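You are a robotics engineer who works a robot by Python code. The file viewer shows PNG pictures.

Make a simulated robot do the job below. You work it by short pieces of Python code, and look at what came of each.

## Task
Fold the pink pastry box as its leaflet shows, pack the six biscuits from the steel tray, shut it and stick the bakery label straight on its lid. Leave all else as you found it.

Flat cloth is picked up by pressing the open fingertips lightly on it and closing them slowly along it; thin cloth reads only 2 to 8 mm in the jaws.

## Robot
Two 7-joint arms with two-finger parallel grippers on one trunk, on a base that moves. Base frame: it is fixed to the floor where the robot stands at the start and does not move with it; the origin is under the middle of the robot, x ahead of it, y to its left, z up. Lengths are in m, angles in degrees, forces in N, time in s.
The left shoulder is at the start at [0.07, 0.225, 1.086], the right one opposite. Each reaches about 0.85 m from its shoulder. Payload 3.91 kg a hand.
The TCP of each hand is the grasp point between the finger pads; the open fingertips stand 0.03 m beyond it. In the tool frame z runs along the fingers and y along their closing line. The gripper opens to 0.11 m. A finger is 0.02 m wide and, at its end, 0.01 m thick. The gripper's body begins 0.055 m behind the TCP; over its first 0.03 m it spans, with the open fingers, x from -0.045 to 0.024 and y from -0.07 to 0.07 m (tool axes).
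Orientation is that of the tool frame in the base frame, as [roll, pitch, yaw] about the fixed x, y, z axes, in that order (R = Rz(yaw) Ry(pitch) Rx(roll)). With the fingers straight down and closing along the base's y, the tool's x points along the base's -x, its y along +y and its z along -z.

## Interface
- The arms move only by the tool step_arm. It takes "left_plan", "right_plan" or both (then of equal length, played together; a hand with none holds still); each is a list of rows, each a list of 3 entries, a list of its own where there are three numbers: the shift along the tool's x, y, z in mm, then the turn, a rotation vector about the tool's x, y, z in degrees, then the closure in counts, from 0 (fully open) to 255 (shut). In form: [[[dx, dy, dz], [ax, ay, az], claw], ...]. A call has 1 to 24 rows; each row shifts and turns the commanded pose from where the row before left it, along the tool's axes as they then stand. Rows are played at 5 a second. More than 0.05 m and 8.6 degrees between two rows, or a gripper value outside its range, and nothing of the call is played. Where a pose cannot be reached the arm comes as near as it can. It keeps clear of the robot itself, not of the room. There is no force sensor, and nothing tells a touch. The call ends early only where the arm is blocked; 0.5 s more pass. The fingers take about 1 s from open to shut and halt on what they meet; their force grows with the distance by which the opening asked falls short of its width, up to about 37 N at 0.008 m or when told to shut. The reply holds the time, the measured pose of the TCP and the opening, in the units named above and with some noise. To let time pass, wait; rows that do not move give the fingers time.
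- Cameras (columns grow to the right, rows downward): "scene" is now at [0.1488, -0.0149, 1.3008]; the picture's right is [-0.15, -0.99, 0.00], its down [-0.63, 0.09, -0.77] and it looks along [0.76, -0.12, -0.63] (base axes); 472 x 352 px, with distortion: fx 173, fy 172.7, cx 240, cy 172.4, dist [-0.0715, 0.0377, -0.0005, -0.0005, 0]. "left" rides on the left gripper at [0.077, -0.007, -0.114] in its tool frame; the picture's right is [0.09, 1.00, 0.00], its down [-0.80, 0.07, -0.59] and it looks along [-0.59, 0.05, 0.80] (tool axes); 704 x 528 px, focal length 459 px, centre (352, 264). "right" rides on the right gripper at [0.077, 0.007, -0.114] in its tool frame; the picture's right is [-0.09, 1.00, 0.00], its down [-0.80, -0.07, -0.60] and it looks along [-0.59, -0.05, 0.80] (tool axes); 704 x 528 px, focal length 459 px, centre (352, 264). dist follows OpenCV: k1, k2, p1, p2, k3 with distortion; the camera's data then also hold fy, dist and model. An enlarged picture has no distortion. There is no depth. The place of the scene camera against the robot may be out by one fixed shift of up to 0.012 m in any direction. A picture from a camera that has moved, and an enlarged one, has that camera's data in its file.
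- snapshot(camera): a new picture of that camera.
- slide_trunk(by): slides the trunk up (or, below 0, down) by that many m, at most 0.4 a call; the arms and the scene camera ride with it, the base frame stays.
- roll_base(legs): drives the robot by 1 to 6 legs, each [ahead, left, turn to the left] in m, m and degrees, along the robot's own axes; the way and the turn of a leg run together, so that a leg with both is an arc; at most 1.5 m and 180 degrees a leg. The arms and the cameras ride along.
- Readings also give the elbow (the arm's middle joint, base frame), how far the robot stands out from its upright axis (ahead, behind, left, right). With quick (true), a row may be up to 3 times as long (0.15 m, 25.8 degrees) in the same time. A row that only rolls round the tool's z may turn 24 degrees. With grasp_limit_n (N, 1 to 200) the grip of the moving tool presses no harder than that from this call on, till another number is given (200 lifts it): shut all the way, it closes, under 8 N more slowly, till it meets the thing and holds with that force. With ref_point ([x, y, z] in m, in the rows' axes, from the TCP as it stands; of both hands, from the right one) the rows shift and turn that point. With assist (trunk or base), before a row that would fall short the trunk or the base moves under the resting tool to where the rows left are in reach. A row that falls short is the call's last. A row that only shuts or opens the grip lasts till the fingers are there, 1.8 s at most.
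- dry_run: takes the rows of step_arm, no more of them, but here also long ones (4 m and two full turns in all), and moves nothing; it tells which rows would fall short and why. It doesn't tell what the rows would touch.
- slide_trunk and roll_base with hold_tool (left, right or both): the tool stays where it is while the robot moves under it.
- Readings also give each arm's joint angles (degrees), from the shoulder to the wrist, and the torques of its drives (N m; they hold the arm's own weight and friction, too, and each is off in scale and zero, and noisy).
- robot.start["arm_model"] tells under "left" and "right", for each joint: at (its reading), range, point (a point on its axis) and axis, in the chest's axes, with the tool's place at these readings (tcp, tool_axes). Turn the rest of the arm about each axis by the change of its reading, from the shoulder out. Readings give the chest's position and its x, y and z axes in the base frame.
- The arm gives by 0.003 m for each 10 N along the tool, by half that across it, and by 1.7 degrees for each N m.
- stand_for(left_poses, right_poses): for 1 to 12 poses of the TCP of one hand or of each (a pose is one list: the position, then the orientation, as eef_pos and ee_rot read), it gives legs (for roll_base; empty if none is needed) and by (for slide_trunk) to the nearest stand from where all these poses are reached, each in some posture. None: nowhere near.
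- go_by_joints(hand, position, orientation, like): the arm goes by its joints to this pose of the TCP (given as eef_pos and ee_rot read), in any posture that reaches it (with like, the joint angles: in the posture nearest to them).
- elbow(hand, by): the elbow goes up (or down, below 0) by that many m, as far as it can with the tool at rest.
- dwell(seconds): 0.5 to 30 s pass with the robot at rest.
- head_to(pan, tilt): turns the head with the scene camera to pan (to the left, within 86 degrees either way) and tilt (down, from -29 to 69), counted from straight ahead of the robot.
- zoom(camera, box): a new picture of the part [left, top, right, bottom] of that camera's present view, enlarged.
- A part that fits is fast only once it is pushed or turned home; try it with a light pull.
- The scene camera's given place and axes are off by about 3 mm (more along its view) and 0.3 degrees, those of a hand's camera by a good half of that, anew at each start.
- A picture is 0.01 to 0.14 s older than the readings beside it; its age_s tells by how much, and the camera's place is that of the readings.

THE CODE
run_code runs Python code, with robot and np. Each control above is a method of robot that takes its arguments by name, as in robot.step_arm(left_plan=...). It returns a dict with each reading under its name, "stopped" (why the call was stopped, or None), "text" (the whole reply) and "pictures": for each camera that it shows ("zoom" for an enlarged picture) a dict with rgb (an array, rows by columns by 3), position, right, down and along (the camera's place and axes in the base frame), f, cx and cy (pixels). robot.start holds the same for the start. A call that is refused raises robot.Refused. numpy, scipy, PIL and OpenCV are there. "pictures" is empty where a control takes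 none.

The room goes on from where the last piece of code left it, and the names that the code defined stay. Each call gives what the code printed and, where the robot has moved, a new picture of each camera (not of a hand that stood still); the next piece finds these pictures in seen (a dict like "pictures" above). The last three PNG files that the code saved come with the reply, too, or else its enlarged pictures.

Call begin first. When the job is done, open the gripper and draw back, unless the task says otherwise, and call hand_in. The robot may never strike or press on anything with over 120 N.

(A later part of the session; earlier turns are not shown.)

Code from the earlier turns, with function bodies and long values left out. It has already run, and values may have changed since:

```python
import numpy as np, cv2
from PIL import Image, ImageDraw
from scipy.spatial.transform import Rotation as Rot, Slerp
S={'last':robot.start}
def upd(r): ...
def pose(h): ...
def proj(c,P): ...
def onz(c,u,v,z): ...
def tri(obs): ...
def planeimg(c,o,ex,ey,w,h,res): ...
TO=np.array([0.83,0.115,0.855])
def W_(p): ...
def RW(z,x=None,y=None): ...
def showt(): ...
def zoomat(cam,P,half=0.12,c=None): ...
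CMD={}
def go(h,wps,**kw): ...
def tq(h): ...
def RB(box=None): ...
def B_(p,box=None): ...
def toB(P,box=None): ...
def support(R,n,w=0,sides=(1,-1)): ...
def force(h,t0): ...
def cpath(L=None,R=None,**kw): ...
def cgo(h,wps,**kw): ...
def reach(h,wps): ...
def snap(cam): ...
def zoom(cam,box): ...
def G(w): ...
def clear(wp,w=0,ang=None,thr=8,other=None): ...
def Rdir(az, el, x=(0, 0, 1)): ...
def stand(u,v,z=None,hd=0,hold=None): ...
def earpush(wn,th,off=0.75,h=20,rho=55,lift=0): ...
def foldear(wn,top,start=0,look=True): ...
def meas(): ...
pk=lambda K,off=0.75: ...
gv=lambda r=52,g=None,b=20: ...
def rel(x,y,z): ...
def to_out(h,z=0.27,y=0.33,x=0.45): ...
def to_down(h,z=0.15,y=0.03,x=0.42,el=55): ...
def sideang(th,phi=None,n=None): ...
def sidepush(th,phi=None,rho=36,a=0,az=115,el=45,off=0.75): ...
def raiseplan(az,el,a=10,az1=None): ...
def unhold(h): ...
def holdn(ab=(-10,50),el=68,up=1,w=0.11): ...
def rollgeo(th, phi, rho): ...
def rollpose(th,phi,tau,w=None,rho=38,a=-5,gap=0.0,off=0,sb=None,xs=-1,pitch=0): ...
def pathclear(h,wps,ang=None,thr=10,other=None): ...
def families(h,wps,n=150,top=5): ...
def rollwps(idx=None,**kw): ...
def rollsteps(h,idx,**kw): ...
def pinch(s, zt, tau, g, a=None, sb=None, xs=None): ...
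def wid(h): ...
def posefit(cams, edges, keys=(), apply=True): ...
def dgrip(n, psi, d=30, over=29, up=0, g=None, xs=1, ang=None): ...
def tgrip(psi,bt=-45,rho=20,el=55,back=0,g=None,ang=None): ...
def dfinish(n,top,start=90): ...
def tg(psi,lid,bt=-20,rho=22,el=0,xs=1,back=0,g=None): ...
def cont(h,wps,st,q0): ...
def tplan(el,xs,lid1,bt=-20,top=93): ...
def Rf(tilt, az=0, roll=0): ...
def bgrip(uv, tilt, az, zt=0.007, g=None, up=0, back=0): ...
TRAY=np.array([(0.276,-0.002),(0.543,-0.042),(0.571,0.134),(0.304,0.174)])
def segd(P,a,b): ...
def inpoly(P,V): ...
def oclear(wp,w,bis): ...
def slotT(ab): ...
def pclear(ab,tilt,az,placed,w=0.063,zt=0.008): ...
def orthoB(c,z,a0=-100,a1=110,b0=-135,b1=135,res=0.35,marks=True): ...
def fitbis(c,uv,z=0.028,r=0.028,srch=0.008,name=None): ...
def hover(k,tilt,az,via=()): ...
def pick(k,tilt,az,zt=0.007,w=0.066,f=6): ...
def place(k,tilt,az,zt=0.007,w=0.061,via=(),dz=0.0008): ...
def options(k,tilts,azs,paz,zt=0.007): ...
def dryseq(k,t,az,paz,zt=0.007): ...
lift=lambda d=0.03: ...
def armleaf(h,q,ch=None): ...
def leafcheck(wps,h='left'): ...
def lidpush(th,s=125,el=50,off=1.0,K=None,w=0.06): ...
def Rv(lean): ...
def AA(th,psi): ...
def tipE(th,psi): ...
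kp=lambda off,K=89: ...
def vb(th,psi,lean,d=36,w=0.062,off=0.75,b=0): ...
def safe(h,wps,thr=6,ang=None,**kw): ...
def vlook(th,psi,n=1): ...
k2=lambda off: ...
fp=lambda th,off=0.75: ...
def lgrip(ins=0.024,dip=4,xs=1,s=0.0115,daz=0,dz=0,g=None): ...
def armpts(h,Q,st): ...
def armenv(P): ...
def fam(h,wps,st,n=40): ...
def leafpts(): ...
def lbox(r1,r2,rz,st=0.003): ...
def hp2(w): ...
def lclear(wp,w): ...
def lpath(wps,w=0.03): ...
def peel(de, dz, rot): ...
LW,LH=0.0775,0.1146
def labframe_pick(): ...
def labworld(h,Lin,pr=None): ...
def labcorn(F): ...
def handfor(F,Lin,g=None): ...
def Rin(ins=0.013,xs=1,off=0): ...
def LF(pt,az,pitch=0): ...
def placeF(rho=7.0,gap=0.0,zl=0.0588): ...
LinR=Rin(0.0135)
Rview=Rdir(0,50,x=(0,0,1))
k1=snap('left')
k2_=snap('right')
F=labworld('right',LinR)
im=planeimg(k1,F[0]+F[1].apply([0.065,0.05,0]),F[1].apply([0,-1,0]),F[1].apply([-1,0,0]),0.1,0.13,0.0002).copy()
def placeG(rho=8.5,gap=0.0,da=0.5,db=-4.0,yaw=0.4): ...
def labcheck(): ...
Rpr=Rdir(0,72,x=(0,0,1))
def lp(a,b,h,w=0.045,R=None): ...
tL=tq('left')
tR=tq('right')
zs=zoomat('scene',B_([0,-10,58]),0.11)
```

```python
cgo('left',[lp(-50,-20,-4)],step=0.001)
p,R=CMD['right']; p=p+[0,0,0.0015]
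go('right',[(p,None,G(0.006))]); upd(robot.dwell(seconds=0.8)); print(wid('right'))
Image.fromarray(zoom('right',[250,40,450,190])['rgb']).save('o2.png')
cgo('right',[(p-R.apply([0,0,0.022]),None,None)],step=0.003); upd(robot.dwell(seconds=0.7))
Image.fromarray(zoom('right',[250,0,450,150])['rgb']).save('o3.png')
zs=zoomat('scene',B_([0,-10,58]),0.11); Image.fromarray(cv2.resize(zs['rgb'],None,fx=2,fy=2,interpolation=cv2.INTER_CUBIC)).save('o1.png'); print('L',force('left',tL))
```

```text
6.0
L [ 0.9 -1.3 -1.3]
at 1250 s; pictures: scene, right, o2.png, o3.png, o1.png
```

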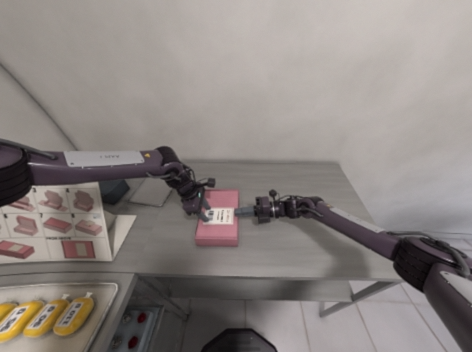

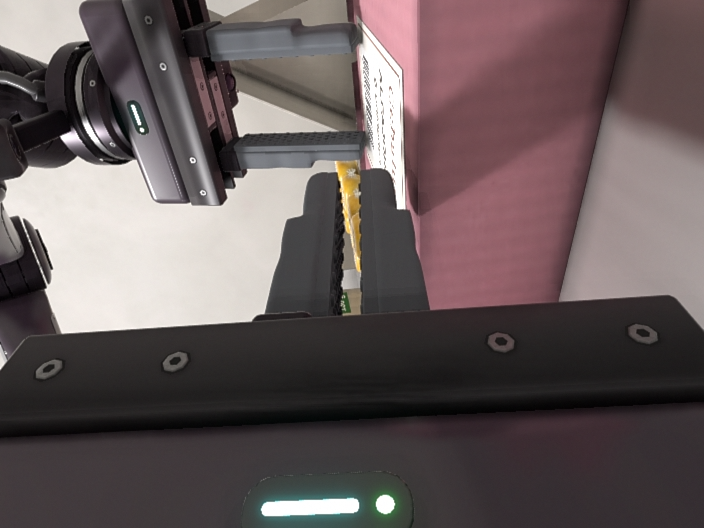

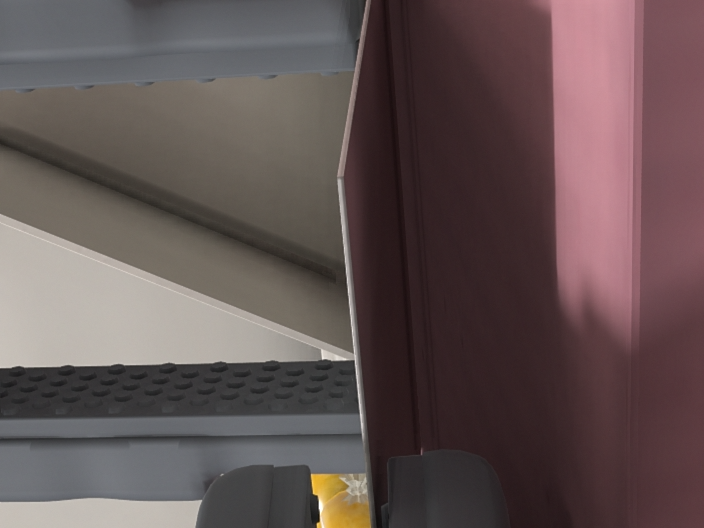

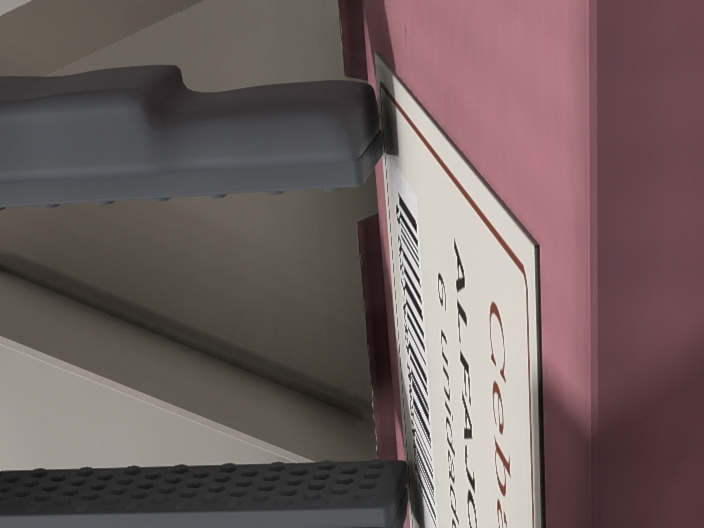

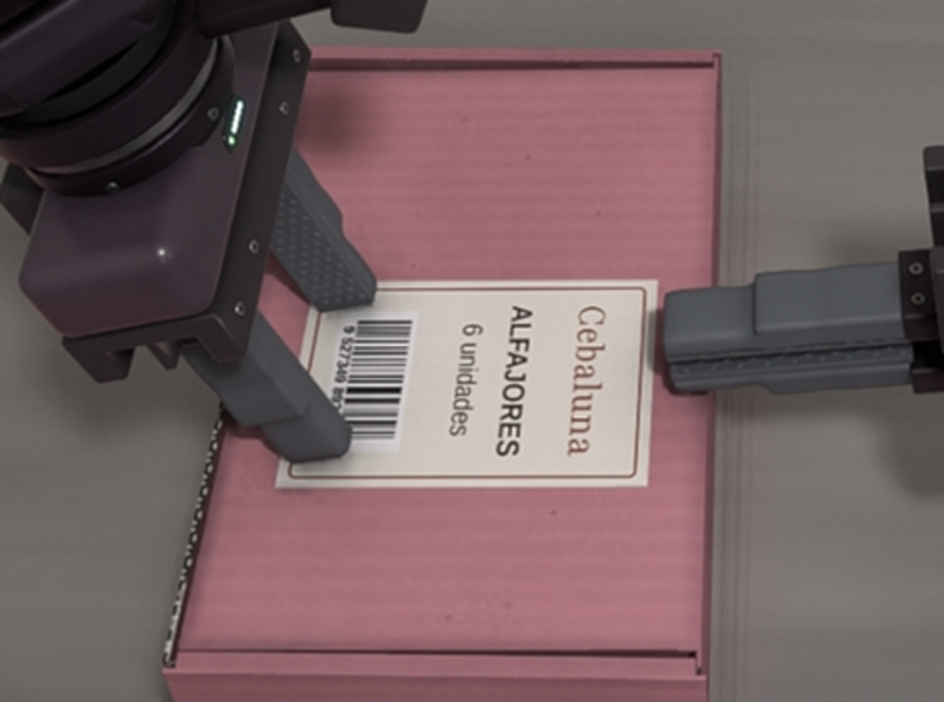

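```python
p,R=CMD['right']; cgo('right',[(p-R.apply([0,0,0.05])+[0,0,0.02],None,None)],step=0.012)
def tipz():
    Z=[]
    for i in range(2):
        upd(robot.dwell(seconds=0.5)); p,R=pose('left'); Z.append(toB(p+R.apply(support(R,np.array([0,0,-1.]),0.045))))
    return np.mean(Z,0).round(1)
for h in (-5,-6,-7):
    cgo('left',[lp(-50,-20,h)],step=0.001); print(h,'cmd z',59.2+h,'tip',tipz(),'L',force('left',tL))
Image.fromarray(zoom('right',[250,0,450,150])['rgb']).save('o3.png')
```

```text
-5 cmd z 54.2 tip [-51.8 -19.6  55.1] L [-0.9 -0.4  1.4]
-6 cmd z 53.2 tip [-51.4 -19.3  56.4] L [-0.7 -1.3  4.6]
-7 cmd z 52.2 tip [-51.3 -19.3  56.4] L [-0.5  0.1  4.2]
at 1256 s; pictures: scene, right, o3.png
```

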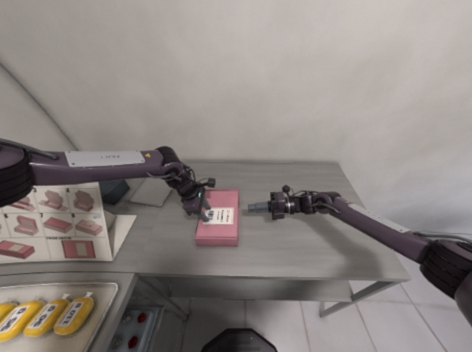

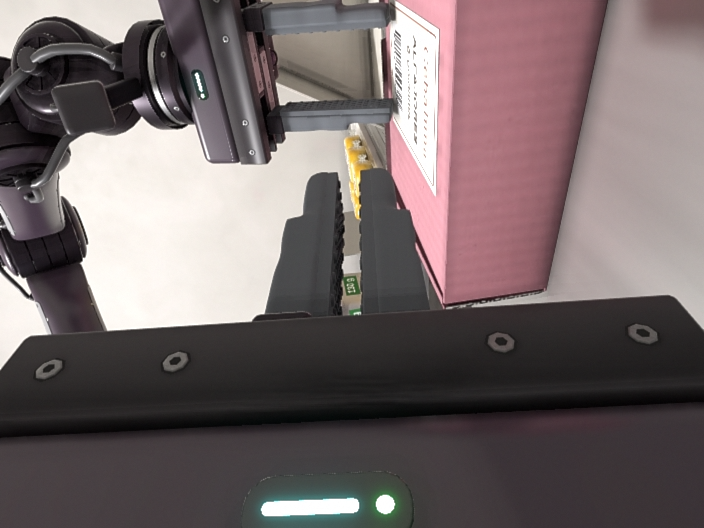

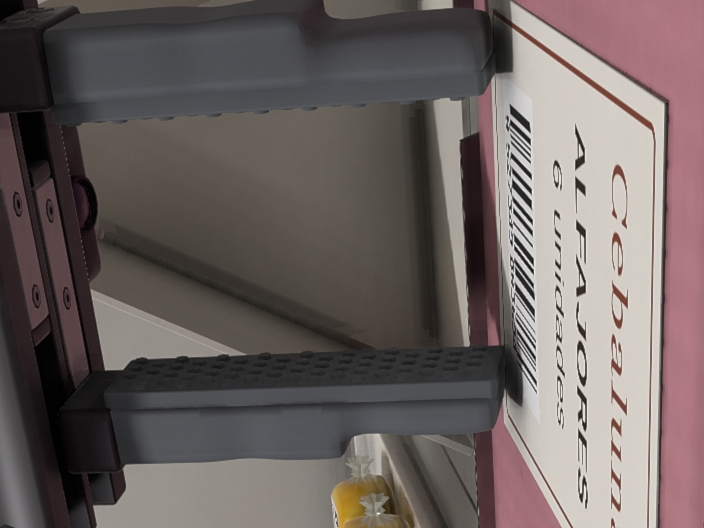

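```python
cgo('right',[(W_([0.20,-0.52,0.17]),RW([0.1,0.9,-0.4],x=[1,0,0]),None)],step=0.02)
def surf(a): return 56.3+(a+51)*2.9/126-59.2
cgo('left',[lp(-50,-20,surf(-50)-5.5)],step=0.001); upd(robot.dwell(seconds=0.8)); print(force('left',tL))
def dab(a,b,w,prev,dep=5.5):
    go('left',[lp(prev[0],prev[1],5,w=prev[2])],step=0.005); cgo('left',[lp(a,b,5,w=w)],step=0.01)
    if abs(w-prev[2])>0.002: upd(robot.dwell(seconds=0.8))
    go('left',[lp(a,b,2,w=w)],step=0.003); t0=tq('left')
    go('left',[lp(a,b,surf(a)-dep,w=w)],step=0.0025); upd(robot.dwell(seconds=0.7)); p,R=pose('left')
    print(a,b,'tip',toB(p+R.apply(support(R,np.array([0,0,-1.]),w))).round(1),'F',force('left',t0)); return (a,b,w)
prev=(-50,-20,0.045)
for a in (-35,-19,-3,13,29,42,52): prev=dab(a,-20,0.045,prev)
go('left',[lp(52,-20,12)],step=0.005); upd(robot.dwell(seconds=0.5))
zs=zoomat('scene',B_([0,-10,58]),0.11); Image.fromarray(cv2.resize(zs['rgb'],None,fx=2,fy=2,interpolation=cv2.INTER_CUBIC)).save('o1.png')
```

```text
[-3.3  1.3 11.5]
-35 -20 tip [-36.5 -18.   55.7] F [-3.4  0.8  9.4]
-19 -20 tip [-22.  -18.7  56.4] F [-4.6  3.4 12. ]
-3 -20 tip [ -4.8 -18.2  56.2] F [-2.2  2.3 14.5]
13 -20 tip [ 11.2 -19.4  56.7] F [-2.6  1.4 11. ]
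29 -20 tip [ 26.3 -18.8  57.2] F [-2.5  0.9 11.3]
42 -20 tip [ 39.8 -19.6  58.1] F [ 0.8 -0.3 10.3]
52 -20 tip [ 50.  -19.5  57.7] F [-3.1  3.1 12.4]
at 1292 s; pictures: scene, right, left, o1.png
```

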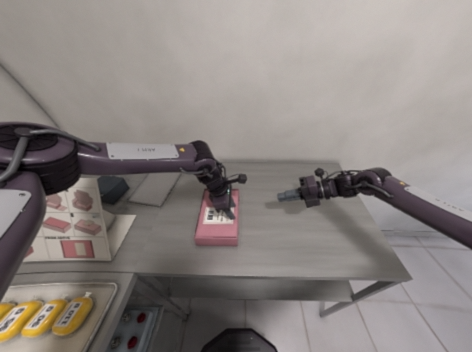

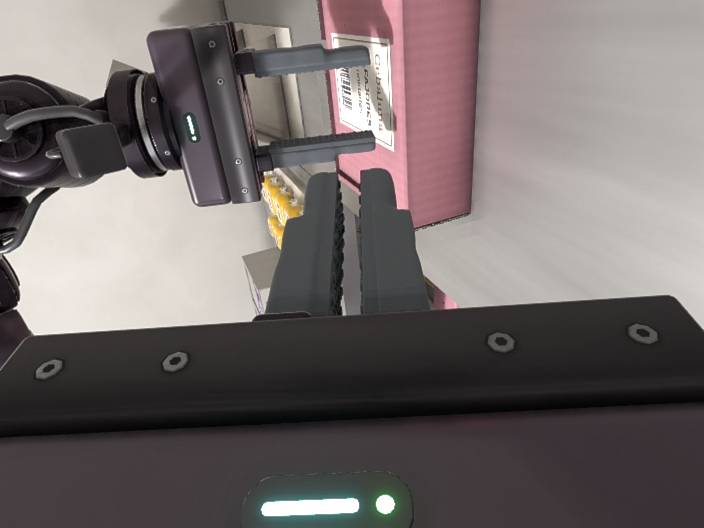

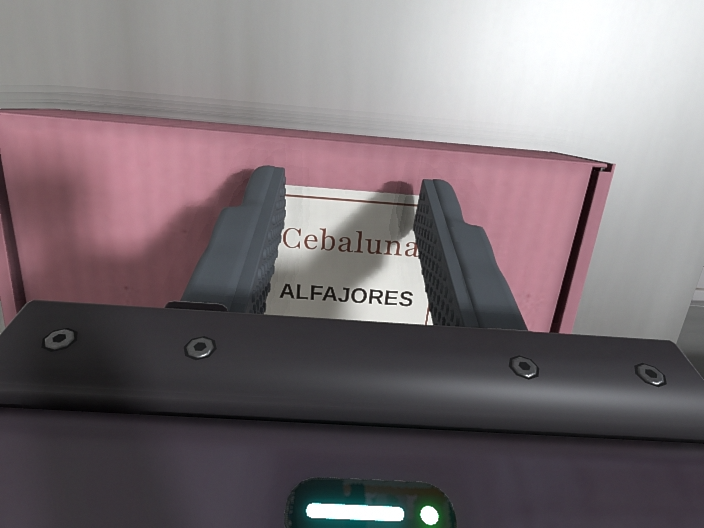

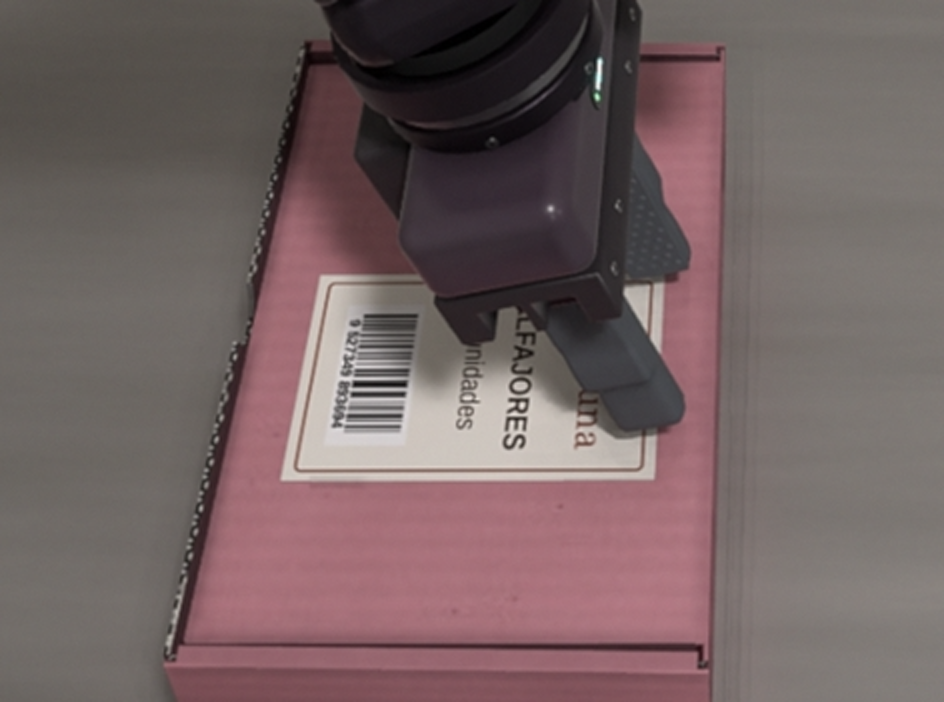

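```python
go('left',[lp(52,-20,12,w=0.0)]); upd(robot.dwell(seconds=0.8)); prev=(52,-20,0.0)
for a in (48,26,4,-18,-40,-52): prev=dab(a,-20,0.0,prev,dep=4.0)
go('left',[lp(-52,-20,10,w=0.0)],step=0.004); cgo('left',[lp(-52,-20,50,w=0.0),(B_([-62,-5,205]),Rview,G(0.11))],step=0.02); upd(robot.dwell(seconds=1.0))
k1=snap('left'); Image.fromarray(orthoB(k1,57.8,a0=-95,a1=95,res=0.3)).save('o2.png')
zs=zoomat('scene',B_([0,-10,50]),0.12); Image.fromarray(cv2.resize(zs['rgb'],None,fx=2,fy=2,interpolation=cv2.INTER_CUBIC)).save('o1.png')
Image.fromarray(zoomat('right',B_([0,-20,58]),0.06)['rgb']).save('o3.png')
```

```text
48 -20 tip [ 46.3 -20.8  57.3] F [0.6 1.  6.4]
26 -20 tip [ 23.1 -18.3  57.5] F [-3.2  2.7  7.2]
4 -20 tip [  1.3 -19.5  55.8] F [-0.4  2.   8. ]
-18 -20 tip [-21.1 -19.1  55.7] F [-2.6  0.5  7.3]
-40 -20 tip [-44.4 -18.4  54.9] F [ 0.1 -0.3  4.6]
-52 -20 tip [-55.  -19.4  55.2] F [ 2.5 -1.2  1.5]
at 1324 s; pictures: scene, left, o2.png, o1.png, o3.png
```

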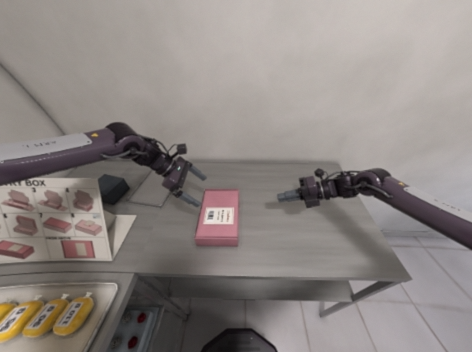

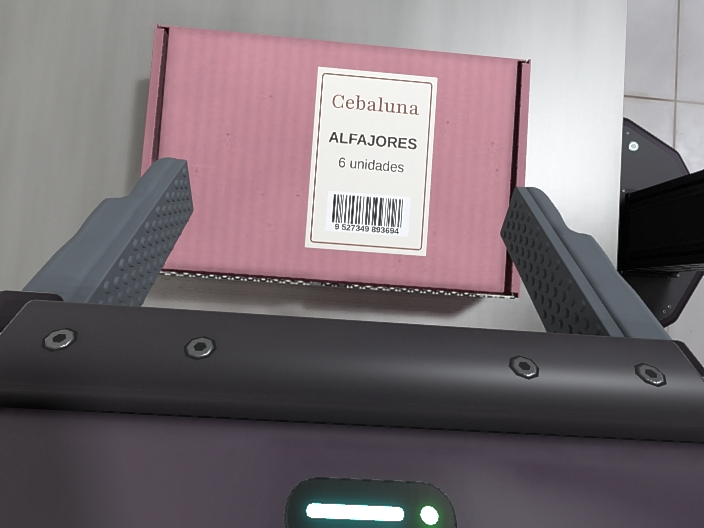

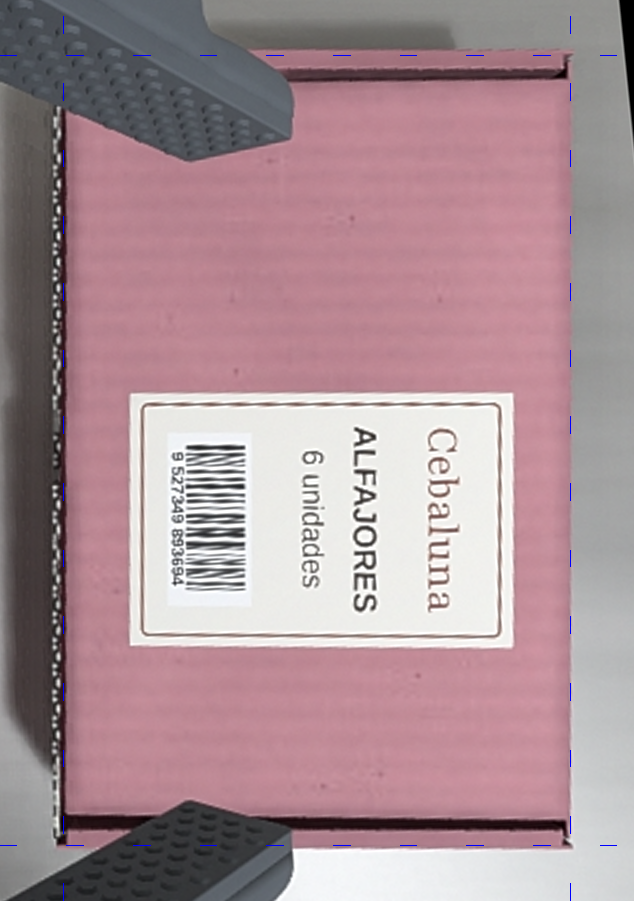

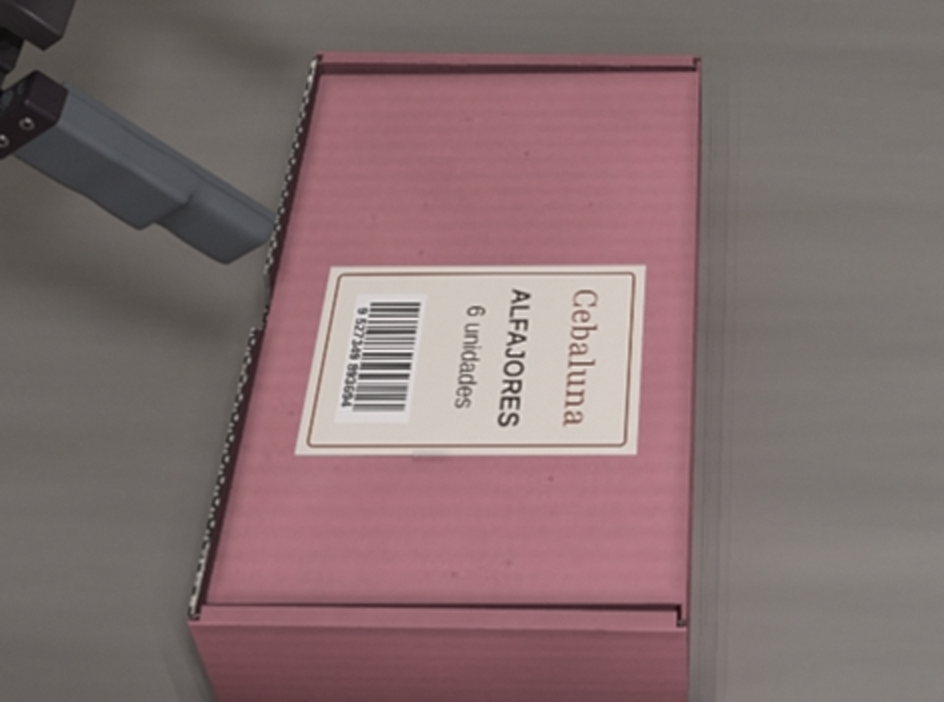

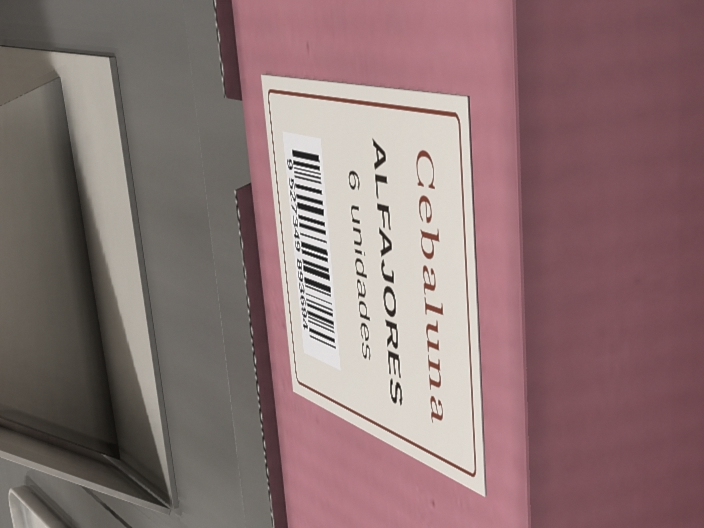

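```python
cpath(L=[(W_([0.17,-0.10,0.27]),Rf(30,-50),G(0.11))],R=[(W_([0.17,-0.62,0.27]),RW([0.35,0.6,-0.7],x=[1,0,0.3]),G(0.11))],grasp_limit_n=200)
print(armleaf('left',S['last']['left_joint angles']))
stand(-0.52,-0.40,z=0.55); upd(robot.head_to(pan=18,tilt=36)); upd(robot.dwell(seconds=15)); showt()
def mark(z,pts,name,sc=2):
    im=cv2.resize(z['rgb'],None,fx=sc,fy=sc,interpolation=cv2.INTER_CUBIC)
    for x,y in proj(z,np.array([W_(p) for p in pts]))*sc: cv2.circle(im,(int(x),int(y)),4,(0,0,255),1)
    Image.fromarray(im).save(name)
zt=zoomat('scene',W_([0.33,0.13,0.04]),0.2)
mark(zt,[(*p,0.01) for p in TRAY]+[(0.4184,0.3143,0.0713),(0.390,0.201,0),(0.287,0.227,0),(0.19,0.09,0.265),(0.231,0.094,0.002)],'o1.png')
zs=zoomat('scene',B_([0,0,40]),0.13); Image.fromarray(cv2.resize(zs['rgb'],None,fx=2,fy=2,interpolation=cv2.INTER_CUBIC)).save('o2.png')
```

```text
[419, 281, 220, 192, 177]
left T [-0.009  -0.1404  0.3959] x [ 0.56 -0.66  0.5 ] y [-0.77 -0.64  0.  ] z [ 0.32 -0.38 -0.87] w 0.1097 q [125.2, 71.1, -116.4, 111.7, -61.8, 17.2, -94.5]
right T [-0.0081 -0.6605  0.3948] x [ 0.92 -0.08  0.39] y [ 0.18 -0.79 -0.59] z [ 0.36  0.61 -0.71] w 0.11 q [81.1, 82.0, -72.3, 110.6, -57.9, 22.5, -55.3]
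t 1348.6 chestT [-0.5107 -0.3981  0.5491] hdg -35.3
at 1349 s; pictures: scene, right, left, o1.png, o2.png
```

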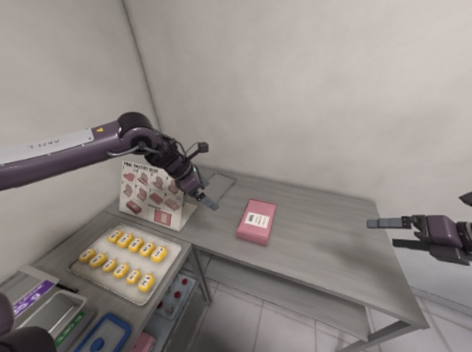

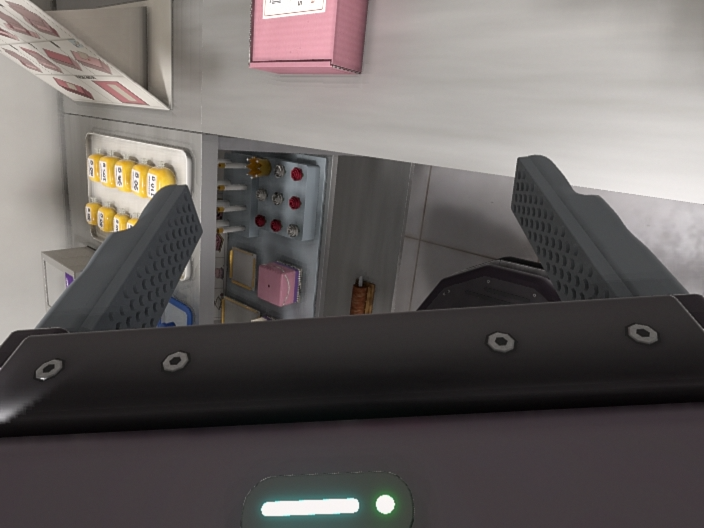

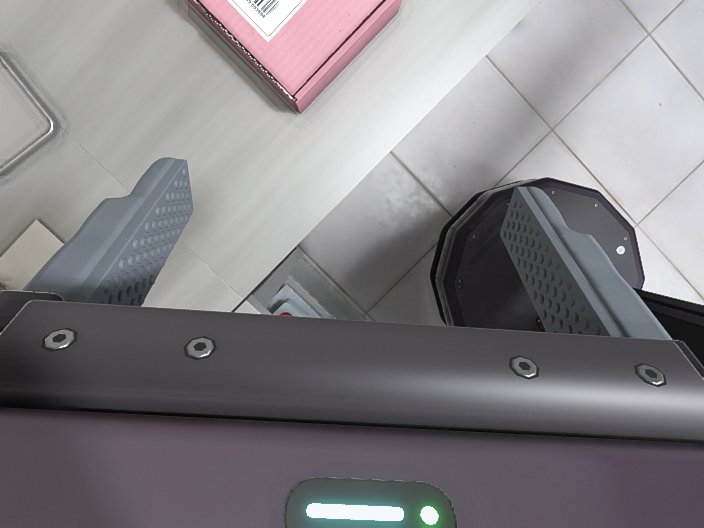

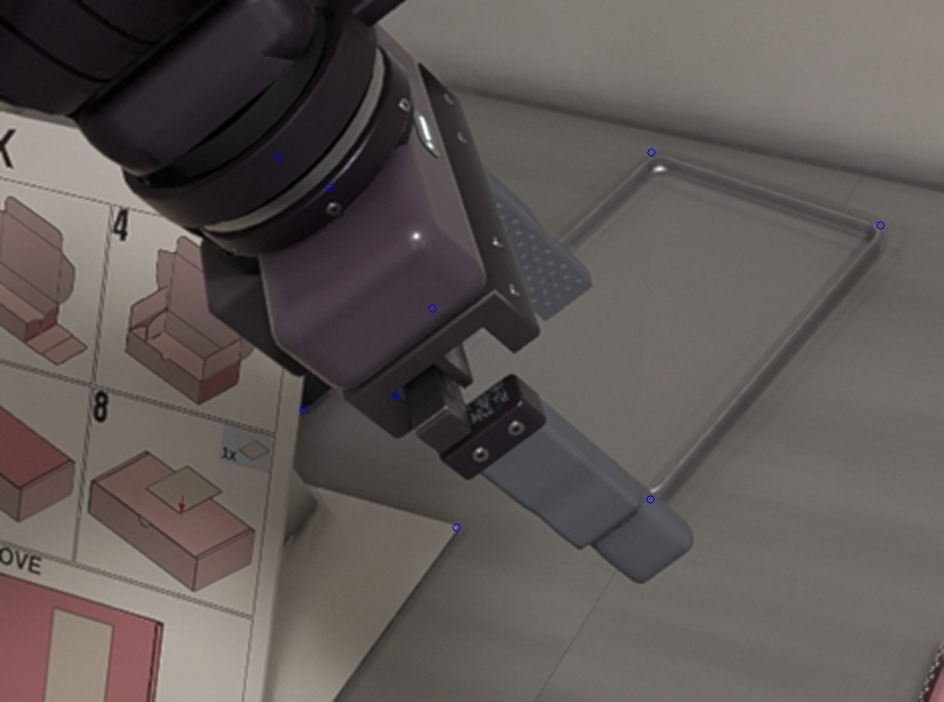

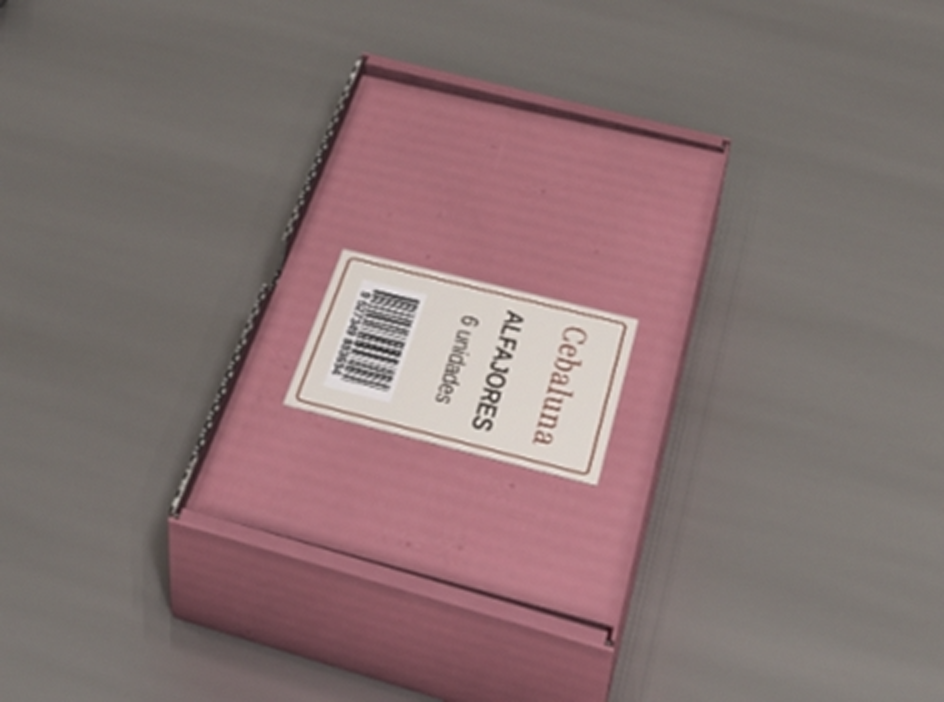

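Request:
hand_in()

```text
Handed in.
```

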